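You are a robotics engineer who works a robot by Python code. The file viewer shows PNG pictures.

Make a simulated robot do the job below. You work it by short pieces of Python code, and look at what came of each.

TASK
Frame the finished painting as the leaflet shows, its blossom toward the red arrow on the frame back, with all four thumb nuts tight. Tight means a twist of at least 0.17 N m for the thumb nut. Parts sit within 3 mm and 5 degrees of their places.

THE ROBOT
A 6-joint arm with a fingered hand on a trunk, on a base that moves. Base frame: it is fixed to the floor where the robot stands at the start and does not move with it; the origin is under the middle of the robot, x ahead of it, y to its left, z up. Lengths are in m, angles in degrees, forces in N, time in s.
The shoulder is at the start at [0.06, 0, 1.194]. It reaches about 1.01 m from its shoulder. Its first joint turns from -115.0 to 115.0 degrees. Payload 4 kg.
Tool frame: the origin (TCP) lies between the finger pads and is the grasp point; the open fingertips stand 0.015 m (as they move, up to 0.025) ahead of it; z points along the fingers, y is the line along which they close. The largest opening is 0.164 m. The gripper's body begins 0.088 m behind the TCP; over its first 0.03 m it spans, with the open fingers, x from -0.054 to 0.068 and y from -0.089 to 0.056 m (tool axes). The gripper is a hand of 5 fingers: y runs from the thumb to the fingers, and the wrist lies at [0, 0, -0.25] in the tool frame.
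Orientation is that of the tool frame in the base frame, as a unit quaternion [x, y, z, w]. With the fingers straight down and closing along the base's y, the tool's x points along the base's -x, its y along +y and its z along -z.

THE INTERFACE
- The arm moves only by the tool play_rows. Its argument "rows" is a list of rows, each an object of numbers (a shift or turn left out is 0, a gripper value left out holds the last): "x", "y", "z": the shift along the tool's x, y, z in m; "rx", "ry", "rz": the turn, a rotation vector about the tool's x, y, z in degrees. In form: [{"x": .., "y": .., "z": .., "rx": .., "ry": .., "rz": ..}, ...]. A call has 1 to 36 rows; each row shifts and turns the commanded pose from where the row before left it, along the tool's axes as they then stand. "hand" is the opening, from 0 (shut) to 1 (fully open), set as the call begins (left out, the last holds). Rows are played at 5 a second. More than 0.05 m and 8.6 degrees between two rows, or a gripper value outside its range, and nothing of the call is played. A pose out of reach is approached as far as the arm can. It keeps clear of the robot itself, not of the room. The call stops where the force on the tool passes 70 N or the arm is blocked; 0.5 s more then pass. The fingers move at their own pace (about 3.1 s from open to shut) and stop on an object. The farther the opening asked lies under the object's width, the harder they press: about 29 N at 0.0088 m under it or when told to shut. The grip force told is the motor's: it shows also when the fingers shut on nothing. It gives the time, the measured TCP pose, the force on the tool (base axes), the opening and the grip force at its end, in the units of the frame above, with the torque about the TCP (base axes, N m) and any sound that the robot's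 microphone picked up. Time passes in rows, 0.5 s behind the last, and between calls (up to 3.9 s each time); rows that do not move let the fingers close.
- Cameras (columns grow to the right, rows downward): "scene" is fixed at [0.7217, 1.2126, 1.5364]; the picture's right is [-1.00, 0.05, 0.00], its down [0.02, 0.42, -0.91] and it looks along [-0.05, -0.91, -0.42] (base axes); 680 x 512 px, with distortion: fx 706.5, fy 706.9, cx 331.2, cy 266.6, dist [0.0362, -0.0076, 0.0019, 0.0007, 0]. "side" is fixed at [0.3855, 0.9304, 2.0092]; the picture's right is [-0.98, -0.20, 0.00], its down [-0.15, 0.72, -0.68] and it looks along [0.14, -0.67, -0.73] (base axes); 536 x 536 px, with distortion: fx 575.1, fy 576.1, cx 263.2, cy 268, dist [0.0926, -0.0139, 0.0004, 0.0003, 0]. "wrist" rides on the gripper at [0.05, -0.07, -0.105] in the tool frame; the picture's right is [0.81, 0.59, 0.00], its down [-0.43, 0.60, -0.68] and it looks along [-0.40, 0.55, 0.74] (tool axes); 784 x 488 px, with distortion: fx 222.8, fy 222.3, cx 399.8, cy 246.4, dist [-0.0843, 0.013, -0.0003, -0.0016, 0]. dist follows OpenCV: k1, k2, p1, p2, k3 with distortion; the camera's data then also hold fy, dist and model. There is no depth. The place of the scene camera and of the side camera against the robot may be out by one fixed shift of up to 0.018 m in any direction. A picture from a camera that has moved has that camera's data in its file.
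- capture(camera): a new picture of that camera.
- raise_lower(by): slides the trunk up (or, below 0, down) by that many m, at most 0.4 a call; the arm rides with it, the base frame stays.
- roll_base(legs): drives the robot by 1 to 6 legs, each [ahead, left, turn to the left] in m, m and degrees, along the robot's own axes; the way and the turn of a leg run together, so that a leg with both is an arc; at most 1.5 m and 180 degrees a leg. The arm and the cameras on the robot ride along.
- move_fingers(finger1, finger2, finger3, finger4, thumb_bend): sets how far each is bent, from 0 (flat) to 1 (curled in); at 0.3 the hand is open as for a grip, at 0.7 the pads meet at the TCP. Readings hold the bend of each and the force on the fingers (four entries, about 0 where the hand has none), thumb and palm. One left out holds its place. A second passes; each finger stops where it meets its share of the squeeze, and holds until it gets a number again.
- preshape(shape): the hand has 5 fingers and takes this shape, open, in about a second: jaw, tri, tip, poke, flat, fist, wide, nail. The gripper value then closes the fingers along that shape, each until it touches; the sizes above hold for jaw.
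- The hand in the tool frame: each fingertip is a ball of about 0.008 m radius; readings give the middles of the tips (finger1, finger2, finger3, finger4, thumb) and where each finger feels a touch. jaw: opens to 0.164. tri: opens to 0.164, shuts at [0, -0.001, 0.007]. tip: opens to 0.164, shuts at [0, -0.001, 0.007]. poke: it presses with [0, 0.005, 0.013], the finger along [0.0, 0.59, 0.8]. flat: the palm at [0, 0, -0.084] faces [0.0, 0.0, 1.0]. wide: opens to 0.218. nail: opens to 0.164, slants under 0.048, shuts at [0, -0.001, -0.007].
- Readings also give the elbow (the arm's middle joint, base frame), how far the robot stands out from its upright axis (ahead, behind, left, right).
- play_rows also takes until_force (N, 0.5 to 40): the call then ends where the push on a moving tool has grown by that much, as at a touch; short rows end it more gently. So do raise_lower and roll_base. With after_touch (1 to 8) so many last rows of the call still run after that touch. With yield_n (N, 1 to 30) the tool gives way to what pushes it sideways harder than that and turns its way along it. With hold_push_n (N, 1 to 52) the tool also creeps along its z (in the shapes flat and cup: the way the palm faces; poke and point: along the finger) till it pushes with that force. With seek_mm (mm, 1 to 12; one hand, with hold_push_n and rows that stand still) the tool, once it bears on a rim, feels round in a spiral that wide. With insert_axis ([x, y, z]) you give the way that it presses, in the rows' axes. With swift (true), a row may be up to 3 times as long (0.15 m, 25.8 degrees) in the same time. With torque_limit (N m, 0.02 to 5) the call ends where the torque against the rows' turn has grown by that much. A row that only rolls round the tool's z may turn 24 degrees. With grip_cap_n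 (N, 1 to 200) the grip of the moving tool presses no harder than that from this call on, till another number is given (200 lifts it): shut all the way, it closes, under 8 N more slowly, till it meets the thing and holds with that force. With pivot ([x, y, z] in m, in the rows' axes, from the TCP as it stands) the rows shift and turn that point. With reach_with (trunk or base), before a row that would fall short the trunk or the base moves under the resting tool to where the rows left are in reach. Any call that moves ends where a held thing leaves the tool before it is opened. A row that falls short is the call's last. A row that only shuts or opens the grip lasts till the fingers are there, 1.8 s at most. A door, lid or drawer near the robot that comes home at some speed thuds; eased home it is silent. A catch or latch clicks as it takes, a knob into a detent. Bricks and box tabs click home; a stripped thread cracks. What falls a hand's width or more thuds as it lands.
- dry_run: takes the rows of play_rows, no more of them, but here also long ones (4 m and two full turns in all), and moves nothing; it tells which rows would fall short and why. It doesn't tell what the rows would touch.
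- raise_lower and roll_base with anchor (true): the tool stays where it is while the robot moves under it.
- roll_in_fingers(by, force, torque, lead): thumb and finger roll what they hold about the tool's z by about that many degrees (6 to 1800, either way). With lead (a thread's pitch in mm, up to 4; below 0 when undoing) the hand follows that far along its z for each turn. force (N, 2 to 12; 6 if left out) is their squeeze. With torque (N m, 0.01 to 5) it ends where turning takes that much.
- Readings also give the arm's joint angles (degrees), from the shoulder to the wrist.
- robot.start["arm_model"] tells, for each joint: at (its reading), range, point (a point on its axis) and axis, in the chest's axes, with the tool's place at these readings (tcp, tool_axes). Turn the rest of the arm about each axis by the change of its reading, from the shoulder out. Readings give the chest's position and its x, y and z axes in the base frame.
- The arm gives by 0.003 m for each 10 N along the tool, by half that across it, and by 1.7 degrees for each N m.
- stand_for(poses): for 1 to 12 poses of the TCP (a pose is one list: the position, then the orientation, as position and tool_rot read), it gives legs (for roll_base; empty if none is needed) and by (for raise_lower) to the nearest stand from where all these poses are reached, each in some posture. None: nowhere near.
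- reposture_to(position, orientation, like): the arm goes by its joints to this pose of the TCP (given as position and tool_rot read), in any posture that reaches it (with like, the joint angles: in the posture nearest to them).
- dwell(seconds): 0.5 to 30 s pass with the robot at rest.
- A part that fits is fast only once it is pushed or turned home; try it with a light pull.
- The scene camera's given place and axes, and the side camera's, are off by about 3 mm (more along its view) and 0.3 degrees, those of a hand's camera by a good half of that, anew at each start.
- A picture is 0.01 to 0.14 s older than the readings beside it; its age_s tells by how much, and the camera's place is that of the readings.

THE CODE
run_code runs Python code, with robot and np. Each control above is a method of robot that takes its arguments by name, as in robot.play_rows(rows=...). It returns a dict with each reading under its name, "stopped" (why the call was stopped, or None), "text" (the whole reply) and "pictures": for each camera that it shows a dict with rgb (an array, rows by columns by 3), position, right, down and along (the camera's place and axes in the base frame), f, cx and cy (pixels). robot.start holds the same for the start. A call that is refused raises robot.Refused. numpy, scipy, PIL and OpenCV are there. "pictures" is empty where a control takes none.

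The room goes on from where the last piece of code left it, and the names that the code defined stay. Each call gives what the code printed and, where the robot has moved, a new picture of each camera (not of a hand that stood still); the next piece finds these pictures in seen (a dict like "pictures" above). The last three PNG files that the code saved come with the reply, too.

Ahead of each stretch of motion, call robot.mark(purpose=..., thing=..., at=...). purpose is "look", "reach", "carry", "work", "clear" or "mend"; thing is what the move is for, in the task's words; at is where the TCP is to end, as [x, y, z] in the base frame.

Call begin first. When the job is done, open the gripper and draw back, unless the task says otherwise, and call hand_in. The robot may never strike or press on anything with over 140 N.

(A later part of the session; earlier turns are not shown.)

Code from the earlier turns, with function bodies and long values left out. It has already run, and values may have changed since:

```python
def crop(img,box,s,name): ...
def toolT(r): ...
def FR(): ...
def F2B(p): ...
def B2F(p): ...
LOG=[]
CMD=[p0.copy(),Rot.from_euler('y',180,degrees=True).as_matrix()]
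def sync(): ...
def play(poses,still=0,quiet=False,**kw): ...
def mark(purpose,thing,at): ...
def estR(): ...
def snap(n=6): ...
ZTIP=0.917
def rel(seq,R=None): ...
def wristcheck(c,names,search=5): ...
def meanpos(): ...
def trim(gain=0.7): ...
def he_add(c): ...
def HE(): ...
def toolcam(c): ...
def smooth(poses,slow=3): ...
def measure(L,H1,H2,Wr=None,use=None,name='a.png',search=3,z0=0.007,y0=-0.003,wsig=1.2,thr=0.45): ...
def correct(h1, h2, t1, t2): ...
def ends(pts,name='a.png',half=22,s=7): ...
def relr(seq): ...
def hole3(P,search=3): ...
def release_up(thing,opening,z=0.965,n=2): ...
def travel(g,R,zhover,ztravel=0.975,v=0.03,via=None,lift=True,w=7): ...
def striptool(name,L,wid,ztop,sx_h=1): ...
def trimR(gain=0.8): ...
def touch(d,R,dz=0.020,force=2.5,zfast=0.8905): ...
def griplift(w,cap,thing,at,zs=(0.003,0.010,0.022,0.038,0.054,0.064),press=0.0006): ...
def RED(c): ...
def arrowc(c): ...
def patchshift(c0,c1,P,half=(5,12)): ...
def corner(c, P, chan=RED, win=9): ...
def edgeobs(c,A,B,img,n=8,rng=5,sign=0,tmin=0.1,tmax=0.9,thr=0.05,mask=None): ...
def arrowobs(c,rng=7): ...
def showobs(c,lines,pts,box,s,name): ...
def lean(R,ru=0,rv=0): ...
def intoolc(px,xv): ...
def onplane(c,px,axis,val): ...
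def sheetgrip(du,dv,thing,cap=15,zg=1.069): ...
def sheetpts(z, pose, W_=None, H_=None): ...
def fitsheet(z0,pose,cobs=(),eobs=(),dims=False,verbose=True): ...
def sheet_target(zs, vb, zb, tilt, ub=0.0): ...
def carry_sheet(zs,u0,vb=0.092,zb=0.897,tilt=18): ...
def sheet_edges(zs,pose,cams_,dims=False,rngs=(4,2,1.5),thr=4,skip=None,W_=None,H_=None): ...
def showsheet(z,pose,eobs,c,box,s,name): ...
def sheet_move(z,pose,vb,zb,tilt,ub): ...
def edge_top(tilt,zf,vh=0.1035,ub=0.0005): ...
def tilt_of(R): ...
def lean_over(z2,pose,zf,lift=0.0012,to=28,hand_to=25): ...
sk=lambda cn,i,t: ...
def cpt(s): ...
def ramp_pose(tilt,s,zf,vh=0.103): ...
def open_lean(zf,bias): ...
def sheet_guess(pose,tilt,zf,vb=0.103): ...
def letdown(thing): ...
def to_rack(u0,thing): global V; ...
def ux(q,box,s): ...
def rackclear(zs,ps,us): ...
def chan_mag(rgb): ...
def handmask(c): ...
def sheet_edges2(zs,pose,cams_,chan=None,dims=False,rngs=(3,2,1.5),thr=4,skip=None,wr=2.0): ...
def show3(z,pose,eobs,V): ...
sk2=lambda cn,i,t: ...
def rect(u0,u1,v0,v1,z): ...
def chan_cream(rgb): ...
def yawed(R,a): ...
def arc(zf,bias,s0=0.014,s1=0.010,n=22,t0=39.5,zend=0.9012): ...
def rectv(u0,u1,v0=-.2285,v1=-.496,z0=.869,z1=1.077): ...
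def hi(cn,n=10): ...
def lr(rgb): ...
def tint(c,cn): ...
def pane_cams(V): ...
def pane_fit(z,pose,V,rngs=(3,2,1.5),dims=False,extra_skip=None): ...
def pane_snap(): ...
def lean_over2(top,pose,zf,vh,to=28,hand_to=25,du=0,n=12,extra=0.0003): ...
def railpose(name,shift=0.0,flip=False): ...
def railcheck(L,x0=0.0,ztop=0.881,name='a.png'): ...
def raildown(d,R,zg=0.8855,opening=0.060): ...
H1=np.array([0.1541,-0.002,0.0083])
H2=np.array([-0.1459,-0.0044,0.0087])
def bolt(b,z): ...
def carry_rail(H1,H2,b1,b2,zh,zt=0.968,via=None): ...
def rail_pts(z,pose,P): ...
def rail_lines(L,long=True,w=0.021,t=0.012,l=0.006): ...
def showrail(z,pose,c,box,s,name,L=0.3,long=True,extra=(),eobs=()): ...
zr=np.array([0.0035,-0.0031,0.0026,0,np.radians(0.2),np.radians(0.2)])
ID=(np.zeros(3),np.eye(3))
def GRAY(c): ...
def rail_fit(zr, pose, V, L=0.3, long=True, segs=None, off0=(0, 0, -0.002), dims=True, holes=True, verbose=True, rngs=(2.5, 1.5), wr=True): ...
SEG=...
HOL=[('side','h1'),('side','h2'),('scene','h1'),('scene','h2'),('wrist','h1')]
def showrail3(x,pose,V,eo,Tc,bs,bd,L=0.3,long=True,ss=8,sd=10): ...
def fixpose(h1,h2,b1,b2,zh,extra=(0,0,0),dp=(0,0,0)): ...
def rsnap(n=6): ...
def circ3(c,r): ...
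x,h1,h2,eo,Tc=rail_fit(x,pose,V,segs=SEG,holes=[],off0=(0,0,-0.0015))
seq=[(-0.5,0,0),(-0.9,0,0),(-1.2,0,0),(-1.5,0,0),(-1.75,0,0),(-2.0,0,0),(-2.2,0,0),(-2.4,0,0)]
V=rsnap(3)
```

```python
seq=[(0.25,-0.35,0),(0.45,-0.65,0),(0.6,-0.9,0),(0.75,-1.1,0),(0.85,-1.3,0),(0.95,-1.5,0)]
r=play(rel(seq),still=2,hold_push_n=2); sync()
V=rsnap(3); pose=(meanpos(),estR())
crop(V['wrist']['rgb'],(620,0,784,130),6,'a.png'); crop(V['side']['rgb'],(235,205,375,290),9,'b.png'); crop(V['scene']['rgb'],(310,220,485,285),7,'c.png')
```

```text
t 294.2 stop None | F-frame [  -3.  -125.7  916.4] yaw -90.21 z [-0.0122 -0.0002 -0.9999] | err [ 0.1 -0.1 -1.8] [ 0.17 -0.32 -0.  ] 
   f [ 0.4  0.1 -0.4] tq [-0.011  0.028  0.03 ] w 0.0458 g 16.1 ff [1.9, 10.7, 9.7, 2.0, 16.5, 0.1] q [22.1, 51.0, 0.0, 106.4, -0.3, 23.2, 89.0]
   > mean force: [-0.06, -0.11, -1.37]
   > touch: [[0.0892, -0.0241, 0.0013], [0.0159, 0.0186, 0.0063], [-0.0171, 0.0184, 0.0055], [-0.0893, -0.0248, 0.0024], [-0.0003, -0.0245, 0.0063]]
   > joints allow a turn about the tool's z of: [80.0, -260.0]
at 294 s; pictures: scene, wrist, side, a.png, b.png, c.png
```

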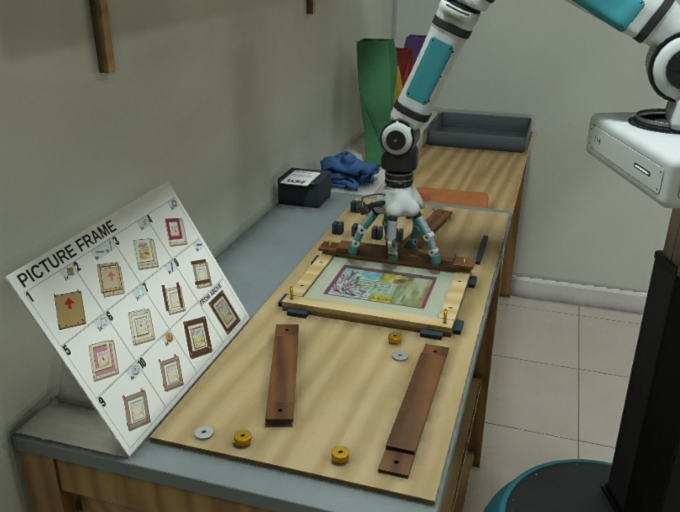

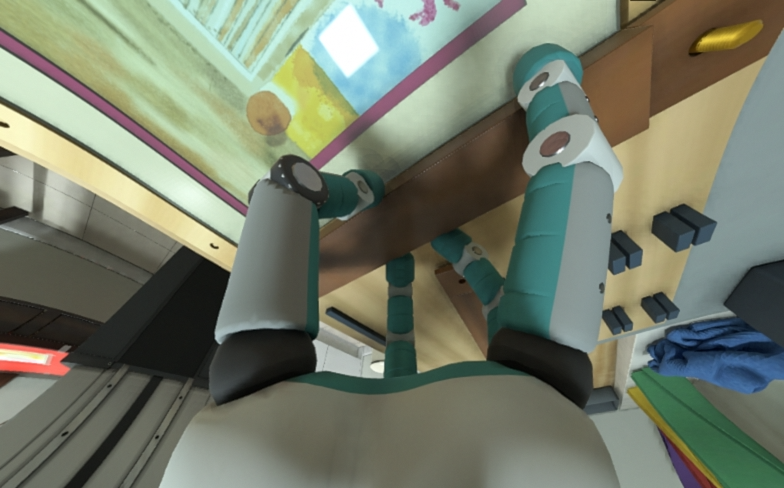

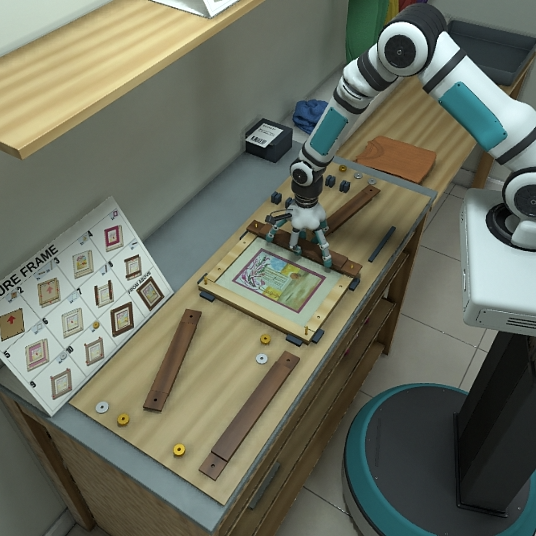

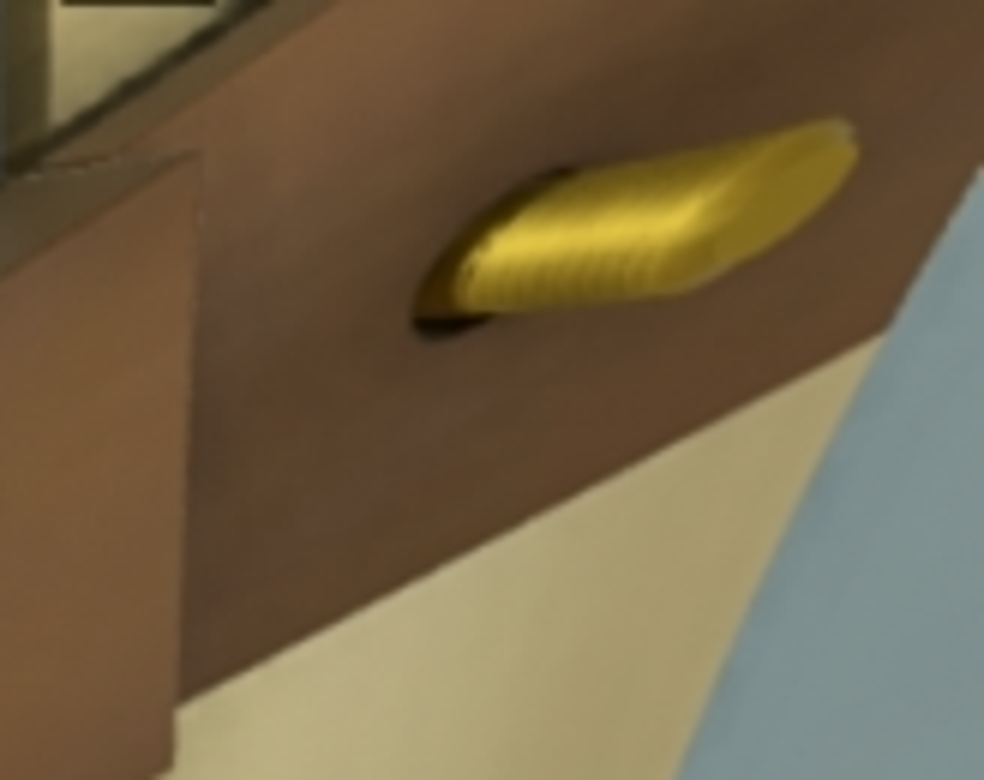

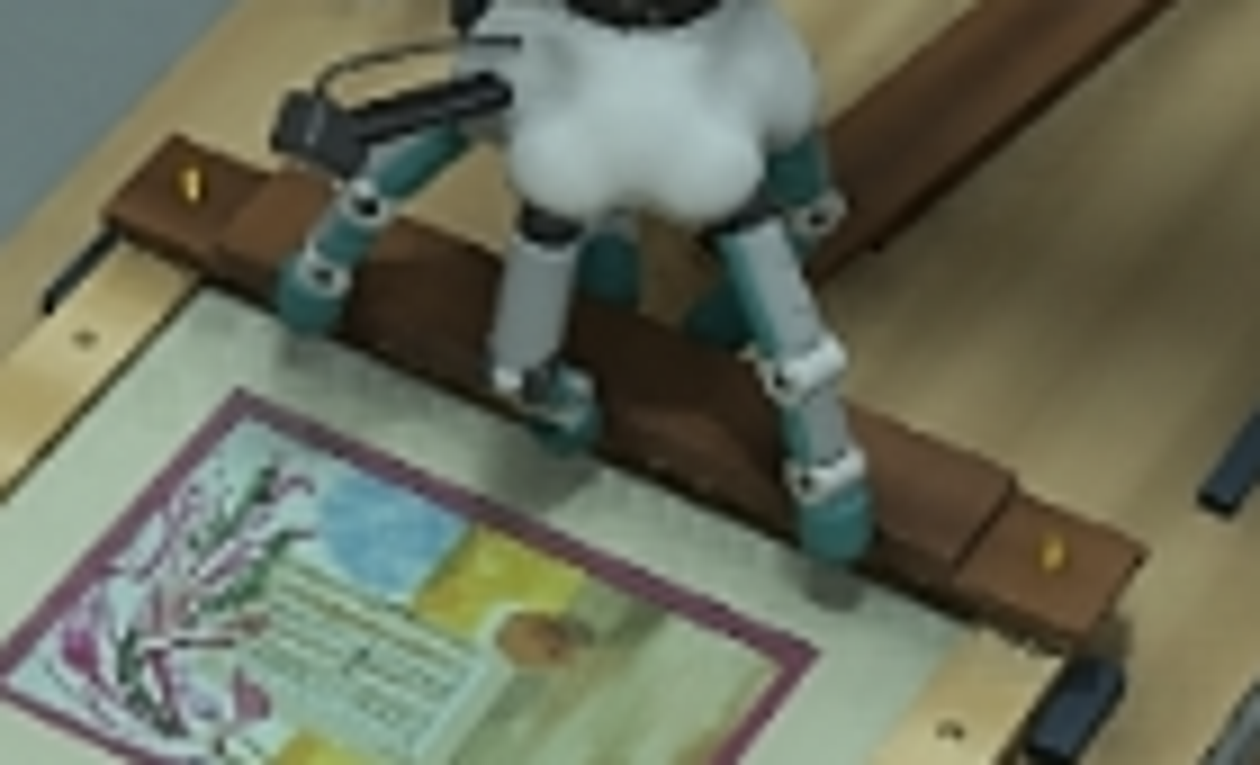

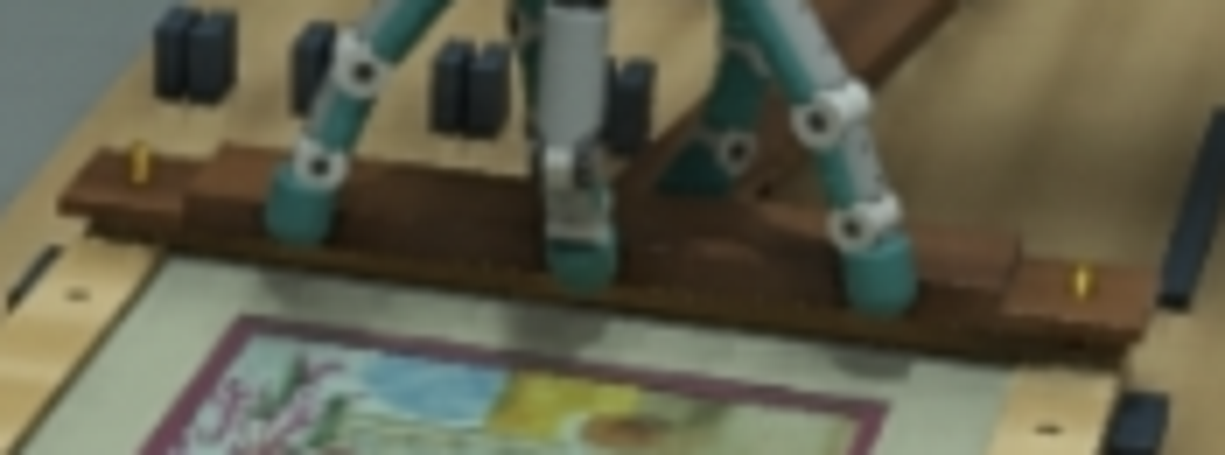

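```python
mark('carry','long rail',F2B([-0.003,-0.125,0.9055]))
r=play(rel([(0,0.1,-z) for z in (2,4.5,7,9,10.5,12,13.5,15,16.5)]),until_force=6)
V=rsnap(3); pose=(meanpos(),estR())
crop(V['wrist']['rgb'],(620,0,784,130),6,'a.png'); crop(V['side']['rgb'],(235,205,375,290),9,'b.png'); crop(V['scene']['rgb'],(310,220,485,285),7,'c.png')
x,h1,h2,eo,Tc=rail_fit(x,pose,V,segs=[s for s in SEG if s[1]!='nb'],holes=[],off0=(0,0,-0.001),rngs=(3,2,1.5))
```

```text
t 296.3 stop stopped in row 8: the force on the tool changed by as much as was asked; the commanded pose now lies on the row's line, as far along as the tool got | F-frame [  -3.  -126.2  906.6] yaw -90.21 z [-0.0102  0.0002 -0.9999] | err [-0.  -0.6  6.7] [ 0.02 -0.11 -0.  ] 
   f [0.5 0.2 1.3] tq [ 0.04  -0.049  0.02 ] w 0.0459 g 15.7 ff [2.0, 11.5, 9.5, 1.8, 17.3, 0.0] q [22.2, 52.4, 0.0, 105.7, 0.0, 22.4, 88.7]
   > touch: [[0.0895, -0.0239, 0.0013], [0.0162, 0.0184, 0.0061], [-0.0177, 0.0179, 0.0064], [-0.0886, -0.0251, 0.0035], [0.0001, -0.0242, 0.0063]]
   > joints allow a turn about the tool's z of: [80.0, -260.0]
   > stopped in row 8: the force on the tool changed by as much as was asked; the commanded pose now lies on the row's line, as far along as the tool got
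in hand [ 3.  -3.9  2.6] [0.28 0.56 0.14] off [-0.6  1.  -1.9] dims [20.9 12.   6.8] rms 0.94 holes res []
holes [ 149.4 -122.4  895.3] [-150.5 -120.2  895.5]
at 296 s; pictures: scene, wrist, side, a.png, b.png, c.png
```

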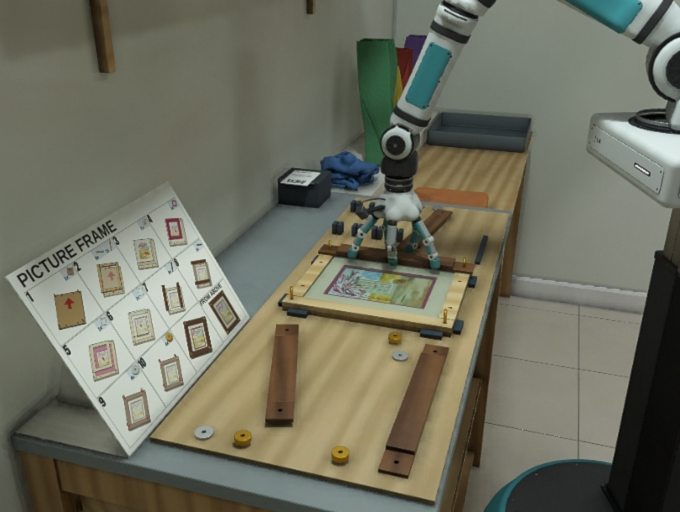

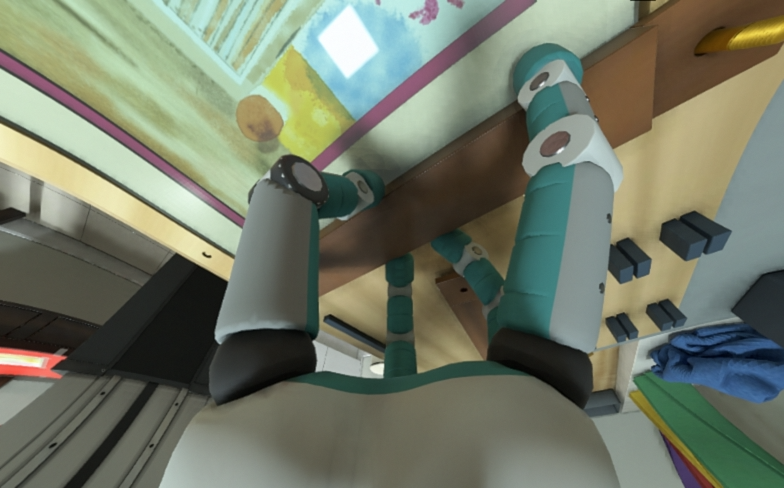

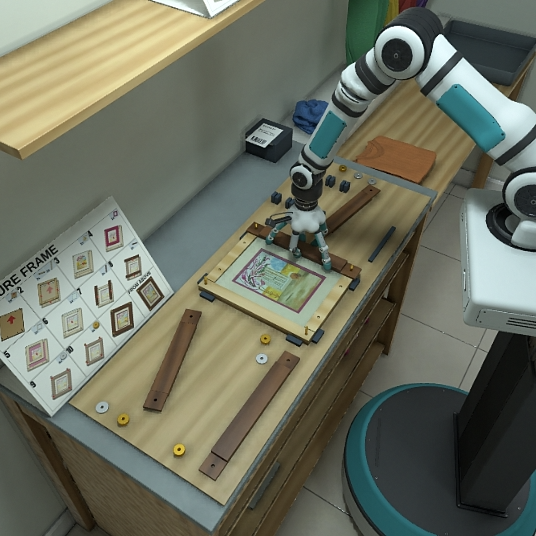

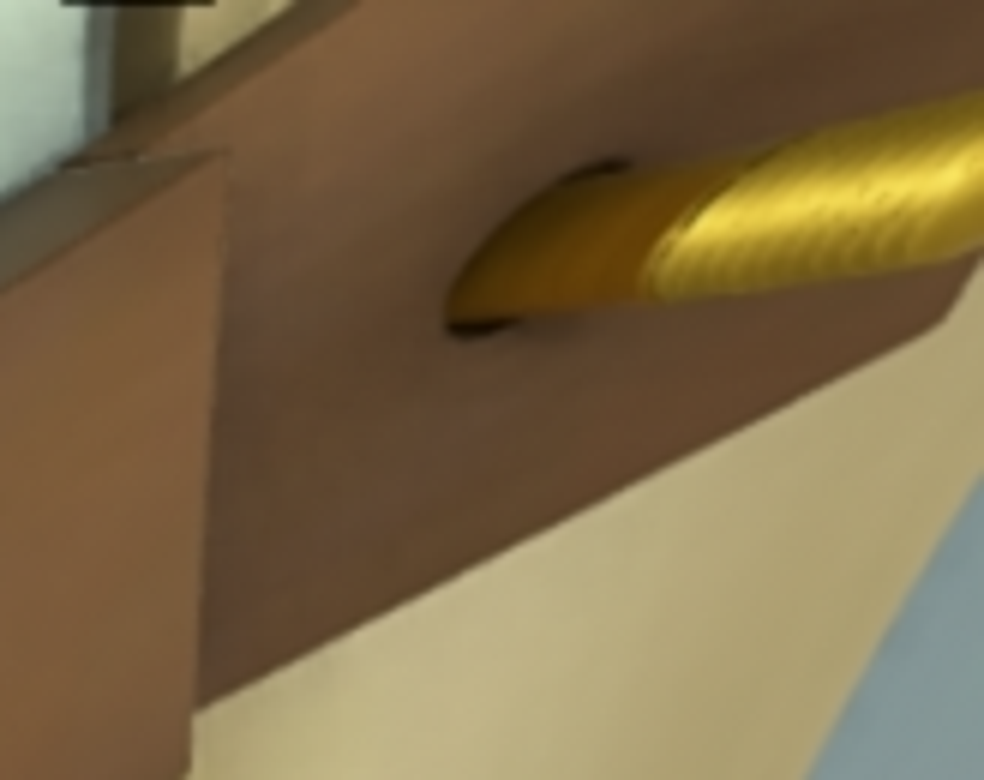

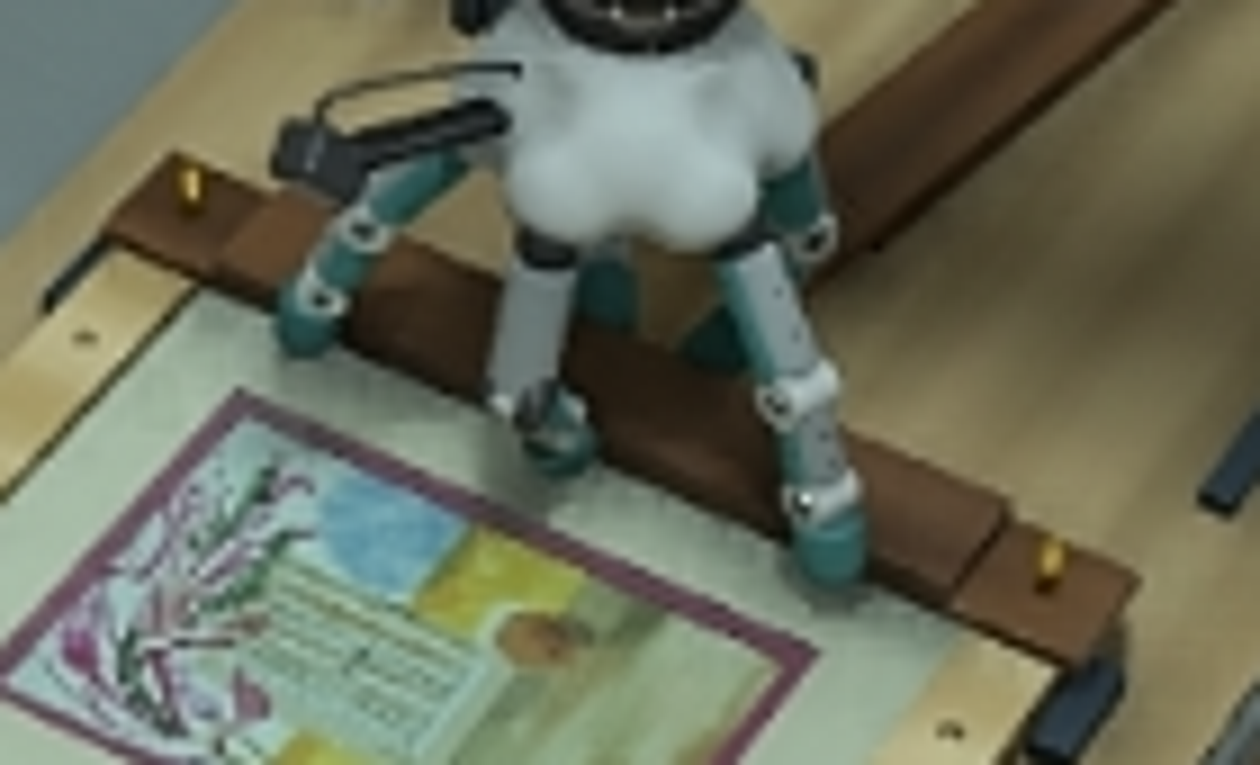

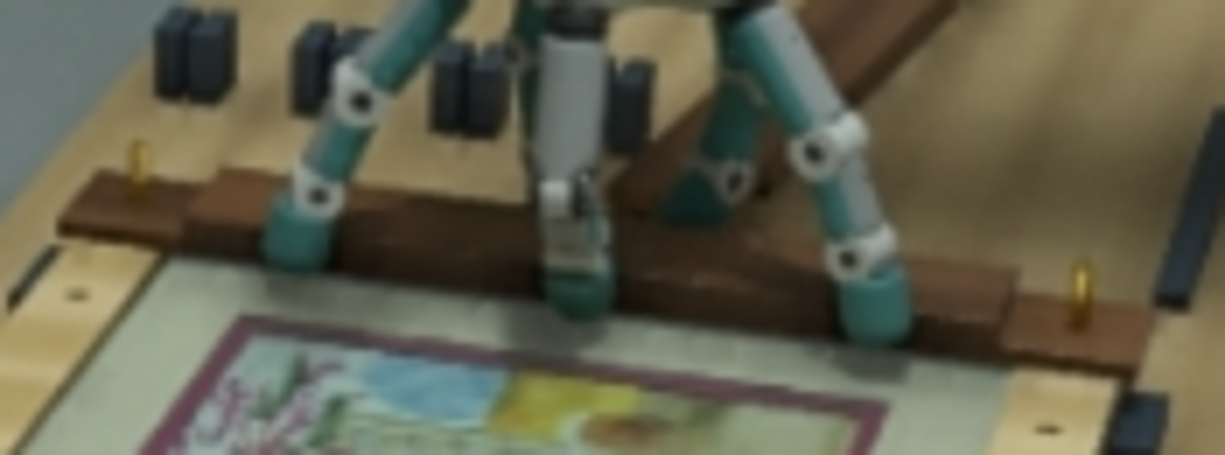

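```python
CMD[0]=meanpos(); CMD[1]=estR()
release_up('long rail',0.060,n=2)
g,Rg=railpose('LR1',0.0)
mark('reach','long rail',g)
ps=travel(g,Rg,0.915,ztravel=0.968,v=0.03)
play(ps,still=1); trim(); trimR()
V=snap(); he_add(V['wrist']); Tc,zt=railcheck(0.3,0.0,ztop=0.8825)
crop(V['side']['rgb'],(180,300,330,490),5,'b.png')
```

```text
t 298.0 stop None | F-frame [  -3.  -126.3  906.3] yaw -90.33 z [-0.0122 -0.0002 -0.9999] | err [-0.1 -0.1 -0.4] [-0.02  0.11 -0.05] 
   f [-0.2  0.6 -0.4] tq [ 0.015  0.016 -0.03 ] w 0.0619 g 0.0 ff [0.0, 0.1, 0.0, 0.0, 0.0, 0.0] q [22.1, 52.5, 0.0, 105.6, -0.3, 22.5, 89.0]
   > mean force: [0.12, 0.2, 0.53]
   > joints allow a turn about the tool's z of: [80.0, -260.0]
LR1 grip [-144.1  349.3  885.7] yaw -0.1
ik: maxerr 0.000 min [-33.  42.   0.  88.  -0.  23.  53.] max [ 22.  59.   0. 114.   0.  37.  89.] step [4. 4. 0. 3. 0. 2. 3.] n 27
t 304.7 stop None | F-frame [-145.8  348.6  912.4] yaw 0.15 z [ 0.0005 -0.0028 -1.    ] | err [-1.7 -0.7 -2.6] [-0.16 -0.03  0.25] 
   f [ 0.2  0.2 -0.5] tq [ 0.022 -0.002  0.02 ] w 0.0619 g 0.1 ff [0.1, 0.0, 0.0, 0.0, 0.1, 0.1] q [-32.5, 58.9, 0.0, 88.2, -0.2, 33.0, 53.2]
   > joints allow a turn about the tool's z of: [120.0, -220.0]
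[[0.1125, -0.0375, -0.0114], [0.0229, 0.031, 0.0061], [-0.0227, 0.0307, 0.0056], [-0.1091, -0.036, -0.0072], [0.0005, -0.038, 0.007]]
at 305 s; pictures: scene, wrist, side, a.png, b.png
```

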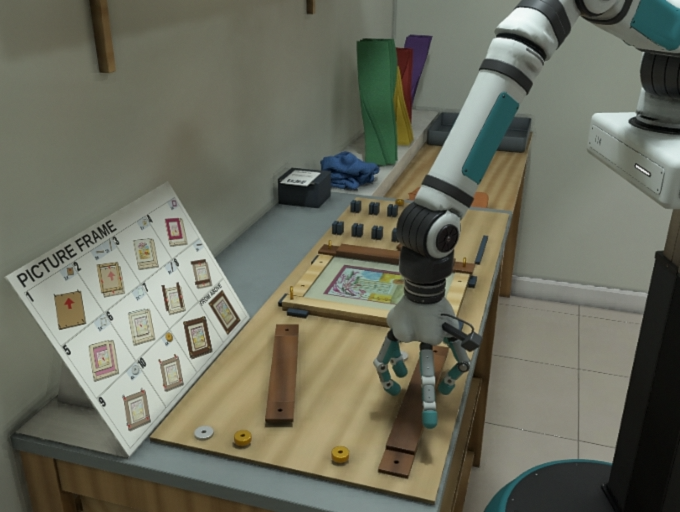

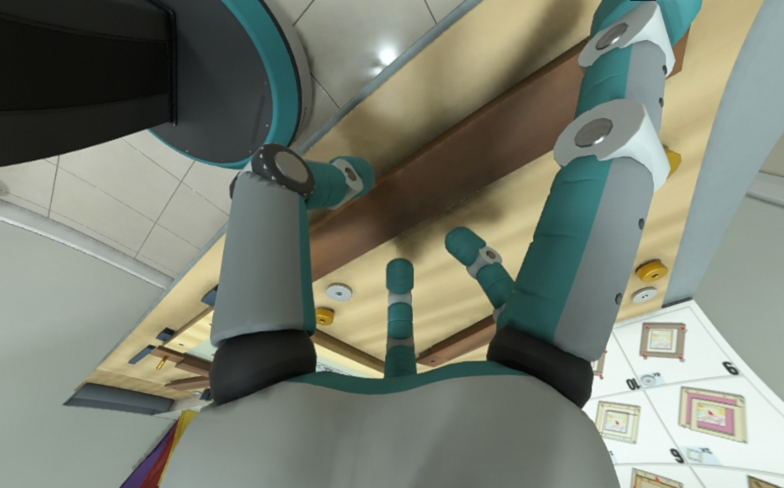

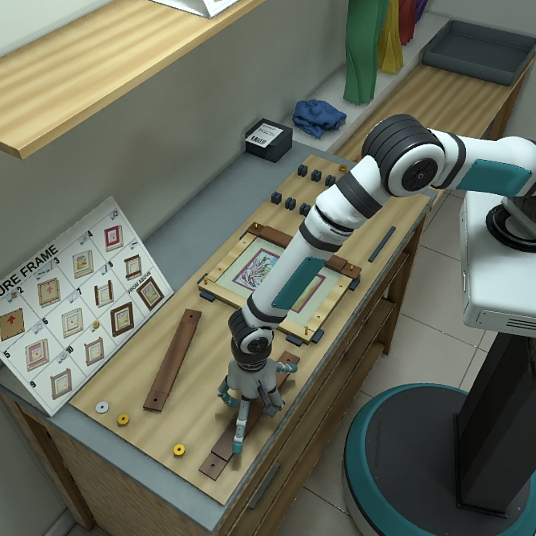

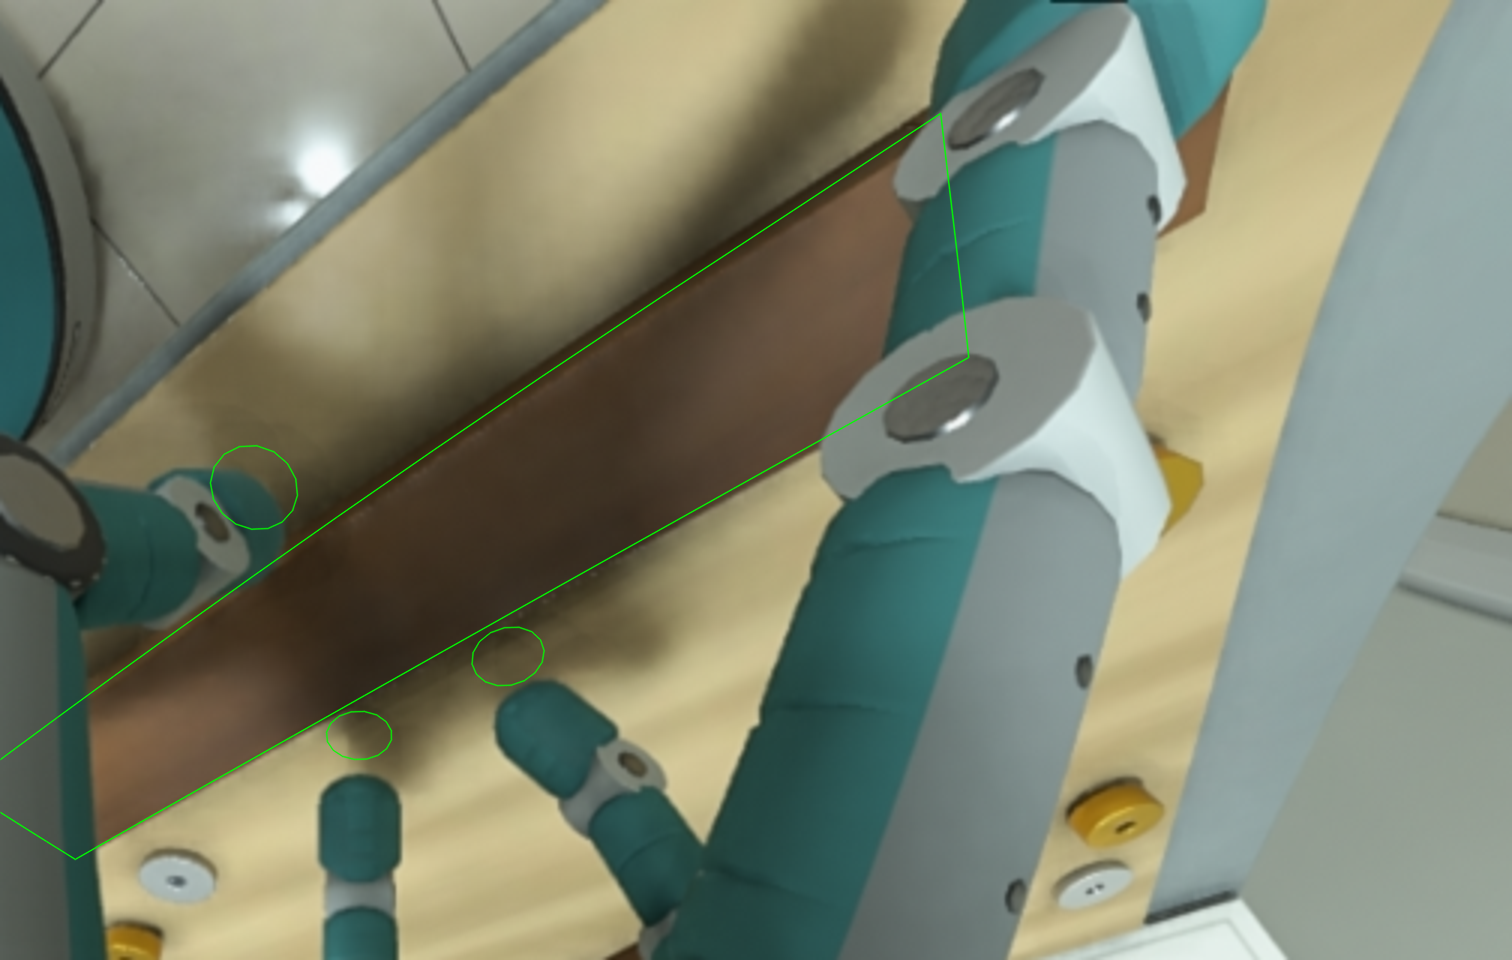

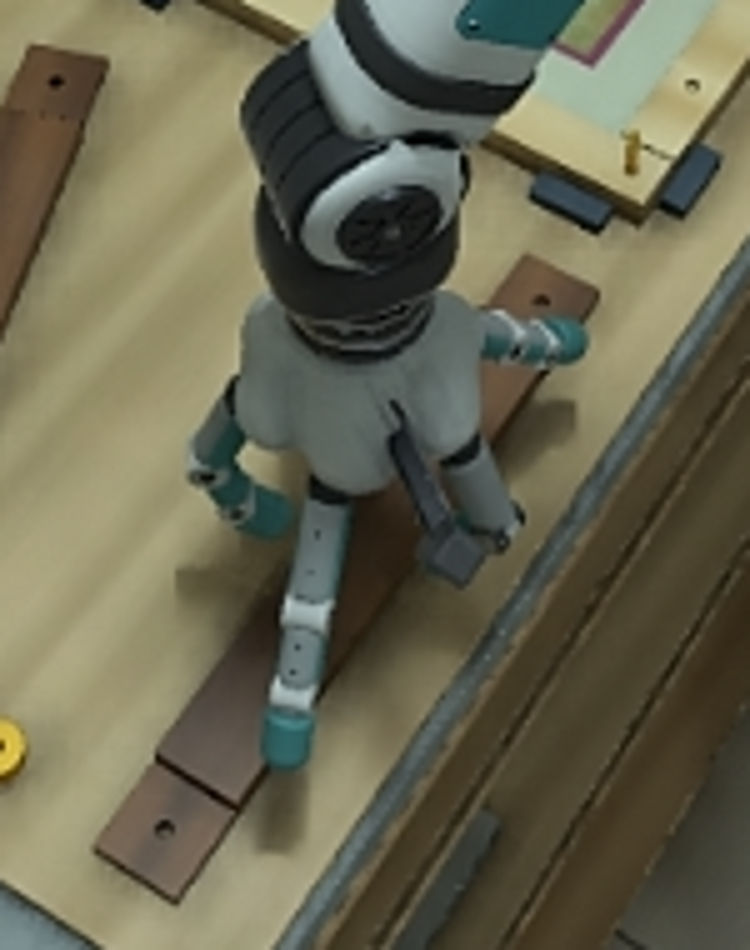

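```python
r=raildown((1.0,0.5),Rg,opening=None)
if not r['stopped']:
    r=griplift(0.042,16,'long rail',F2B([0,0.117,0.905]),press=0)
```

```text
t 306.5 stop None | F-frame [-144.3  350.2  883.3] yaw 0.15 z [ 0.0022 -0.0039 -1.    ] | err [-0.1  1.2 -2.4] [-0.22 -0.12  0.25] 
   f [ 0.5 -0.5 -0.3] tq [-0.025 -0.02   0.   ] w 0.0621 g 0.6 ff [0.0, 0.3, 0.0, 0.0, 0.0, 0.1] q [-32.4, 62.8, 0.0, 85.6, -0.2, 31.7, 53.1]
   > joints allow a turn about the tool's z of: [120.0, -220.0]
t 309.4 stop None | F-frame [-144.7  349.6  949.2] yaw 0.15 z [ 0.0005 -0.0028 -1.    ] | err [-0.5  0.5 -0.5] [-0.16 -0.03  0.25] 
   f [-0.5 -0.4 -1.5] tq [0.008 0.035 0.01 ] w 0.0486 g 15.6 ff [1.0, 7.1, 7.9, 1.3, 12.7, 0.0] q [-32.5, 54.5, 0.0, 90.0, -0.2, 35.5, 53.2]
   > touch: [[0.0924, -0.0238, 0.0018], [0.0165, 0.0189, 0.0049], [-0.0165, 0.0182, 0.004], [-0.0888, -0.0234, 0.0041], [0.0005, -0.0238, 0.0052]]
   > joints allow a turn about the tool's z of: [120.0, -220.0]
[[0.0939, -0.0308, 0.0026], [0.0166, 0.0244, 0.0049], [-0.0161, 0.0235, 0.0048], [-0.0903, -0.0297, 0.0047], [0.0003, -0.0291, 0.0047]]
at 309 s; pictures: scene, wrist, side
```

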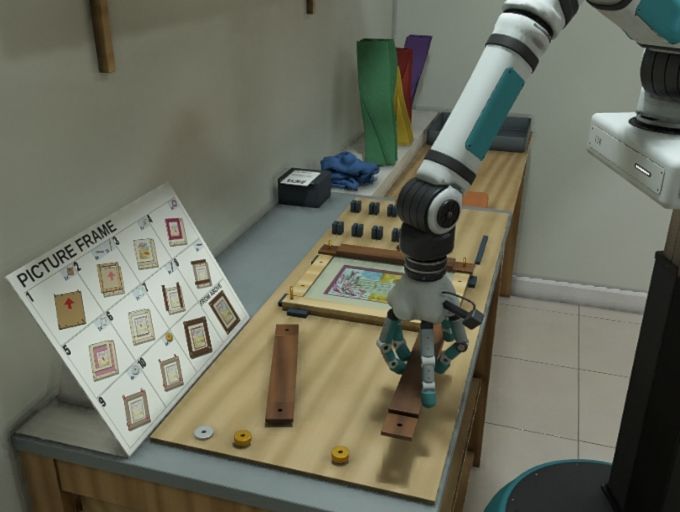

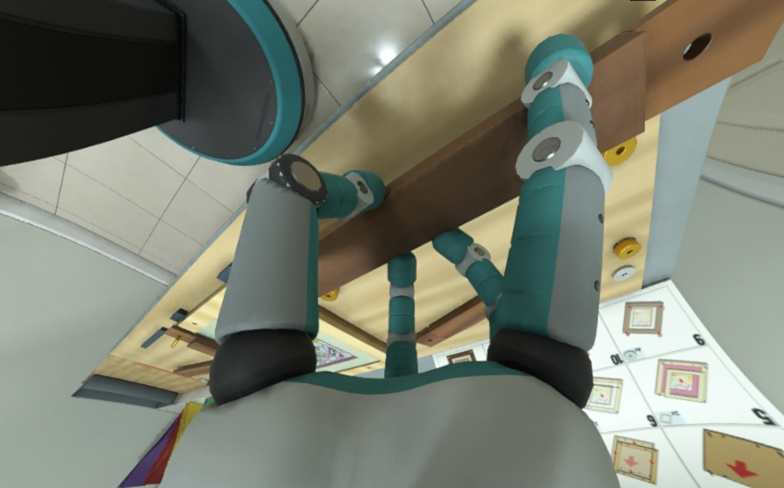

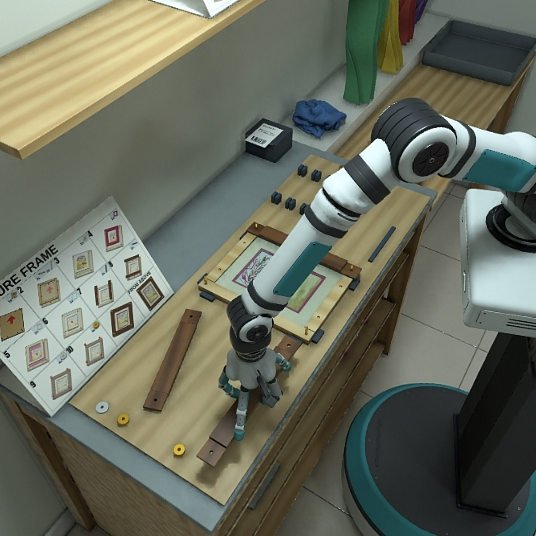

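```python
V=rsnap(); he_add(V['wrist']); pose=(meanpos(),estR())
print(H1,H2,zr)
SEGw=[s for s in SEG if s[0]=='wrist']
zr0=np.array([0,-0.0037,0.003,0.01,0.009,0])
x,h1,h2,eo,Tc=rail_fit(zr0,pose,V,L=0.3,long=True,segs=SEGw,holes=[('wrist','h1'),('scene','h1'),('side','h1')],off0=(0,0,-0.001))
showrail3(x,pose,V,eo,Tc,(360,290,490,460),(180,320,320,480),0.3,True,ss=6,sd=6)
```

```text
[ 0.1541 -0.002   0.0083] [-0.1459 -0.0044  0.0087] [ 0.0035 -0.0031  0.0026  0.      0.0035  0.0035]
in hand [ 0.8 -2.4  4.6] [-0.4   0.92 -0.64] off [-0.1 -0.4 -2.5] dims [20.7 12.   6.2] rms 1.1 holes res [-0.2 -0.1 -0.6 -0.7  0.6  2.8]
holes [-148.7  500.1  937.7] [-144.9  200.1  933.9]
at 309 s; pictures: a.png, b.png, c.png
```

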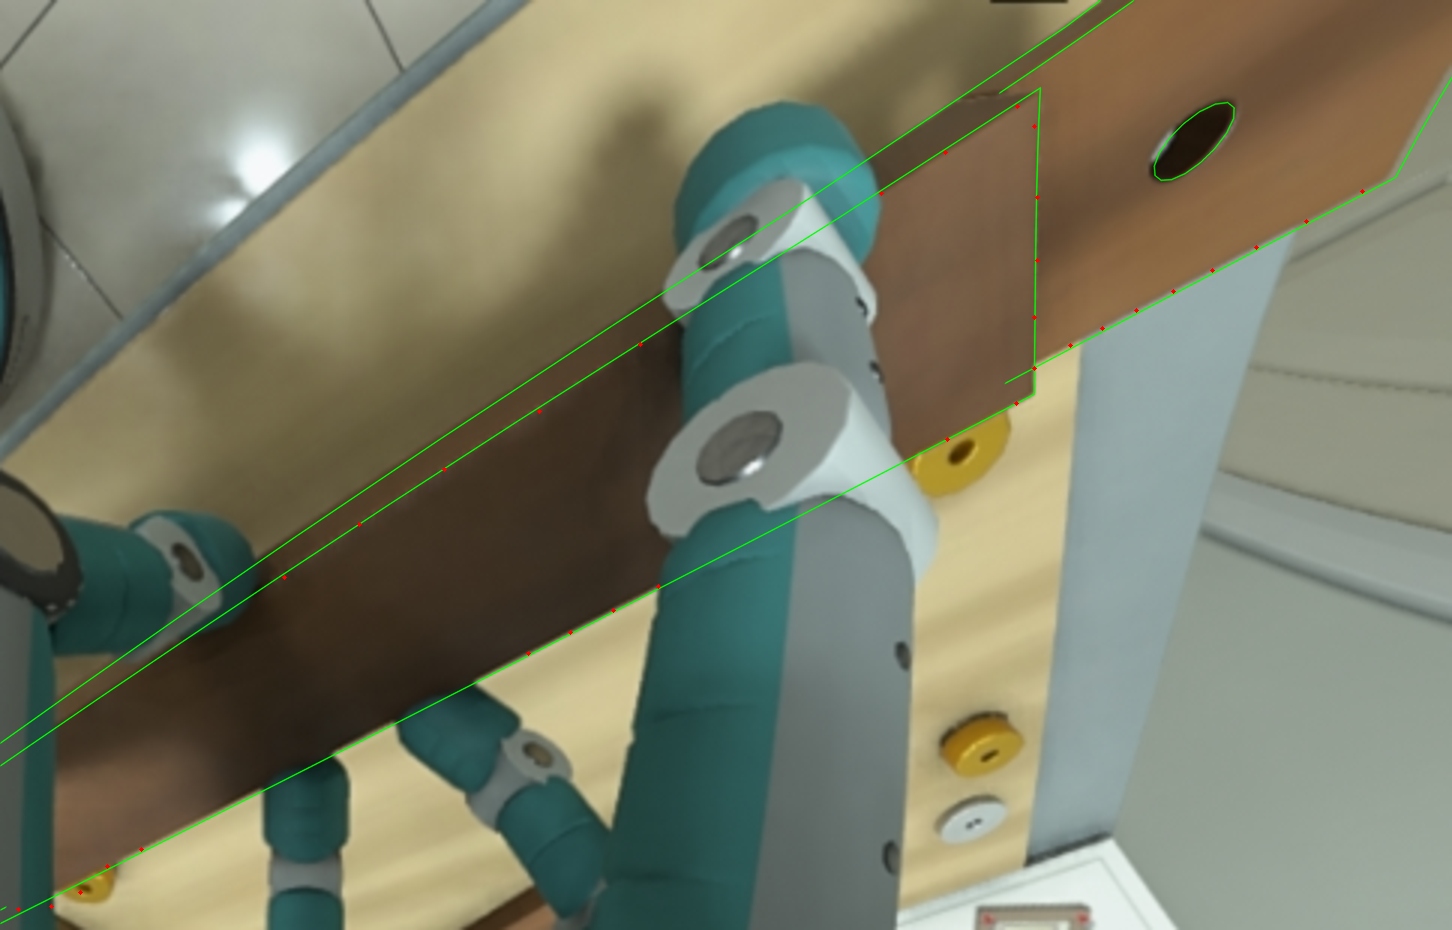

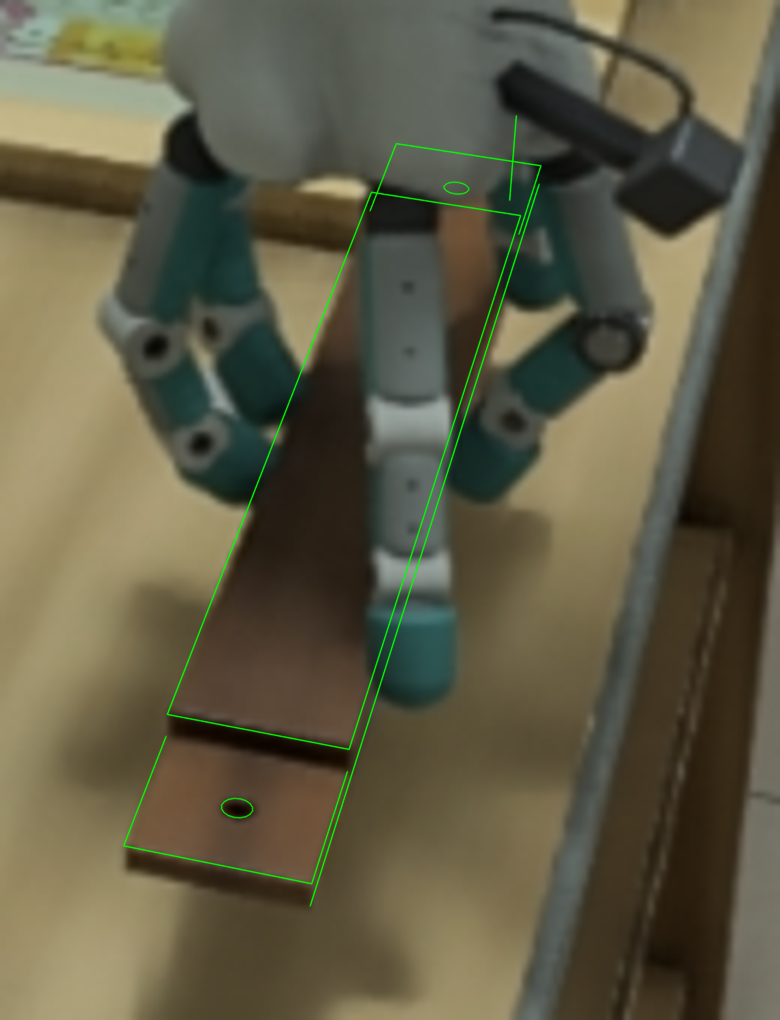

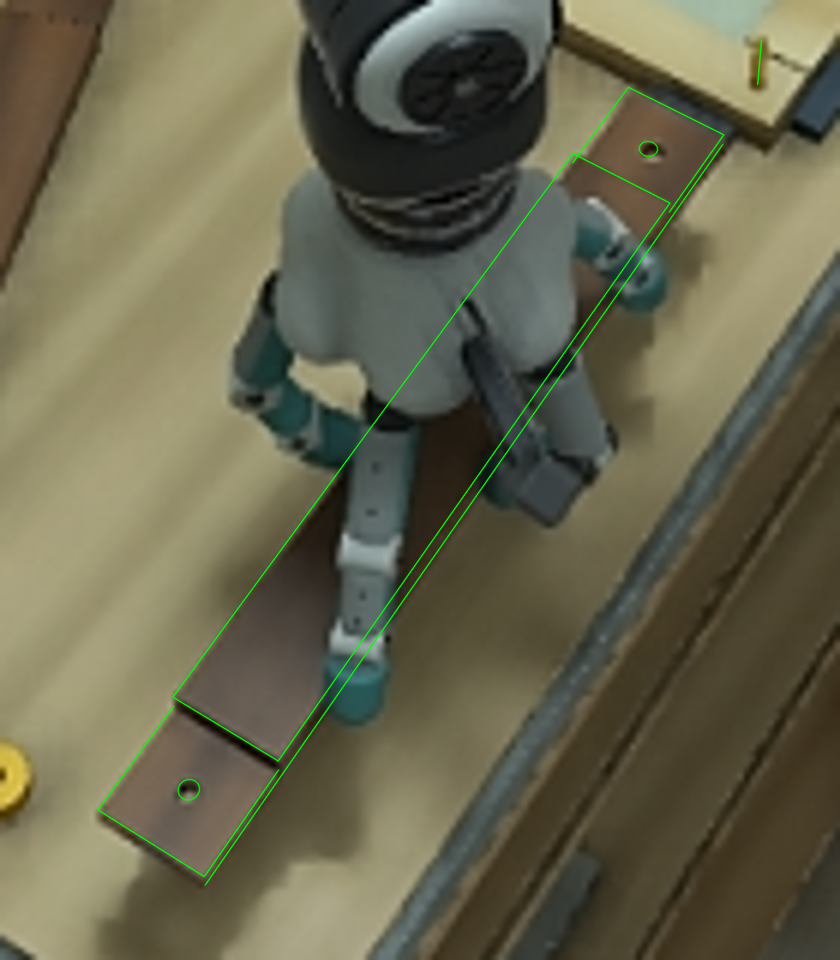

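```python
H1,H2=rail_pts(x,ID,[[0.15,0,0.0062],[-0.15,0,0.0062]]); zr=x[:6].copy(); print(H1,H2)
H2[2]=H1[2]+0.003
ps=carry_rail(H1,H2,'c','d',ZTIP+0.0125)
r=play(ps,still=1); trim(); trimR()
```

```text
[ 0.1509 -0.004   0.0084] [-0.1491 -0.0007  0.0133]
ik: maxerr 0.000 min [-32.  48.   0.  91.   0.  31.  54.] max [ -4.  54.   0.  99.   1.  35. 115.] step [2. 1. 0. 1. 0. 1. 4.] n 23
yaw -90.6442387013286
t 314.4 stop None | F-frame [  0.5 117.3 939.3] yaw -90.66 z [-0.0052 -0.005  -1.    ] | err [ 1.3 -0.4 -0.2] [-0.29 -0.27 -0.02] 
   f [-0.2 -0.2 -1.9] tq [-0.009 -0.004  0.01 ] w 0.0486 g 16.3 ff [1.3, 7.8, 9.1, 1.7, 13.7, 0.0] q [-4.5, 52.1, 0.0, 97.2, -0.1, 30.9, 115.7]
   > touch: [[0.0882, -0.0236, 0.0029], [0.0183, 0.0181, 0.005], [-0.0175, 0.018, 0.0043], [-0.0894, -0.0243, 0.004], [-0.0004, -0.0237, 0.005]]
   > joints allow a turn about the tool's z of: [50.0, -280.0]
at 314 s; pictures: scene, wrist, side
```

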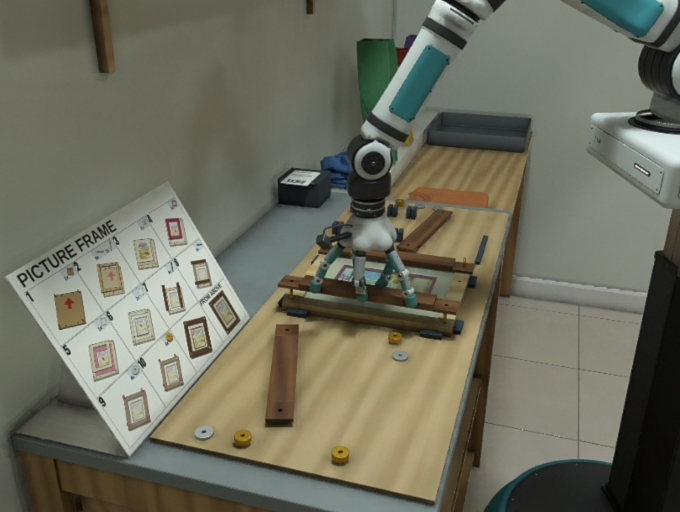

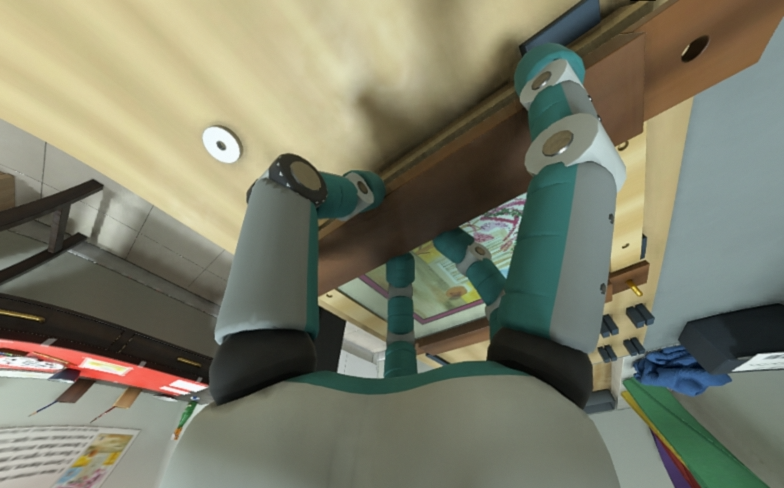

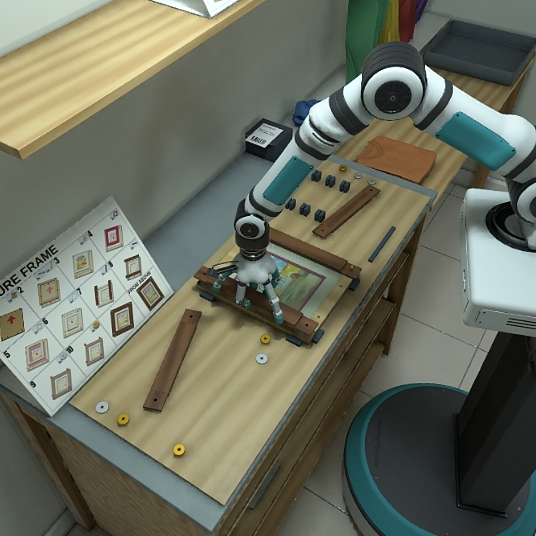

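```python
V=rsnap(); he_add(V['wrist']); pose=(meanpos(),estR())
x,h1,h2,eo,Tc=rail_fit(zr,pose,V,L=0.3,long=True,segs=SEG,holes=HOL,off0=(0,0,-0.001))
showrail3(x,pose,V,eo,Tc,(265,255,475,345),(185,250,335,355),0.3,True,ss=7,sd=9)
```

```text
in hand [ 0.2 -3.5  3.8] [-0.37  0.62 -0.15] off [-1.4  1.2 -1.6] dims [20.8 12.5  6.5] rms 1.02 holes res [ 0.8  0.7  0.5  0.3  0.2 -0.2  0.6 -0.1 -1.4  0.4]
holes [149.  120.6 929. ] [-151.   123.   927.2]
at 314 s; pictures: a.png, b.png, c.png
```

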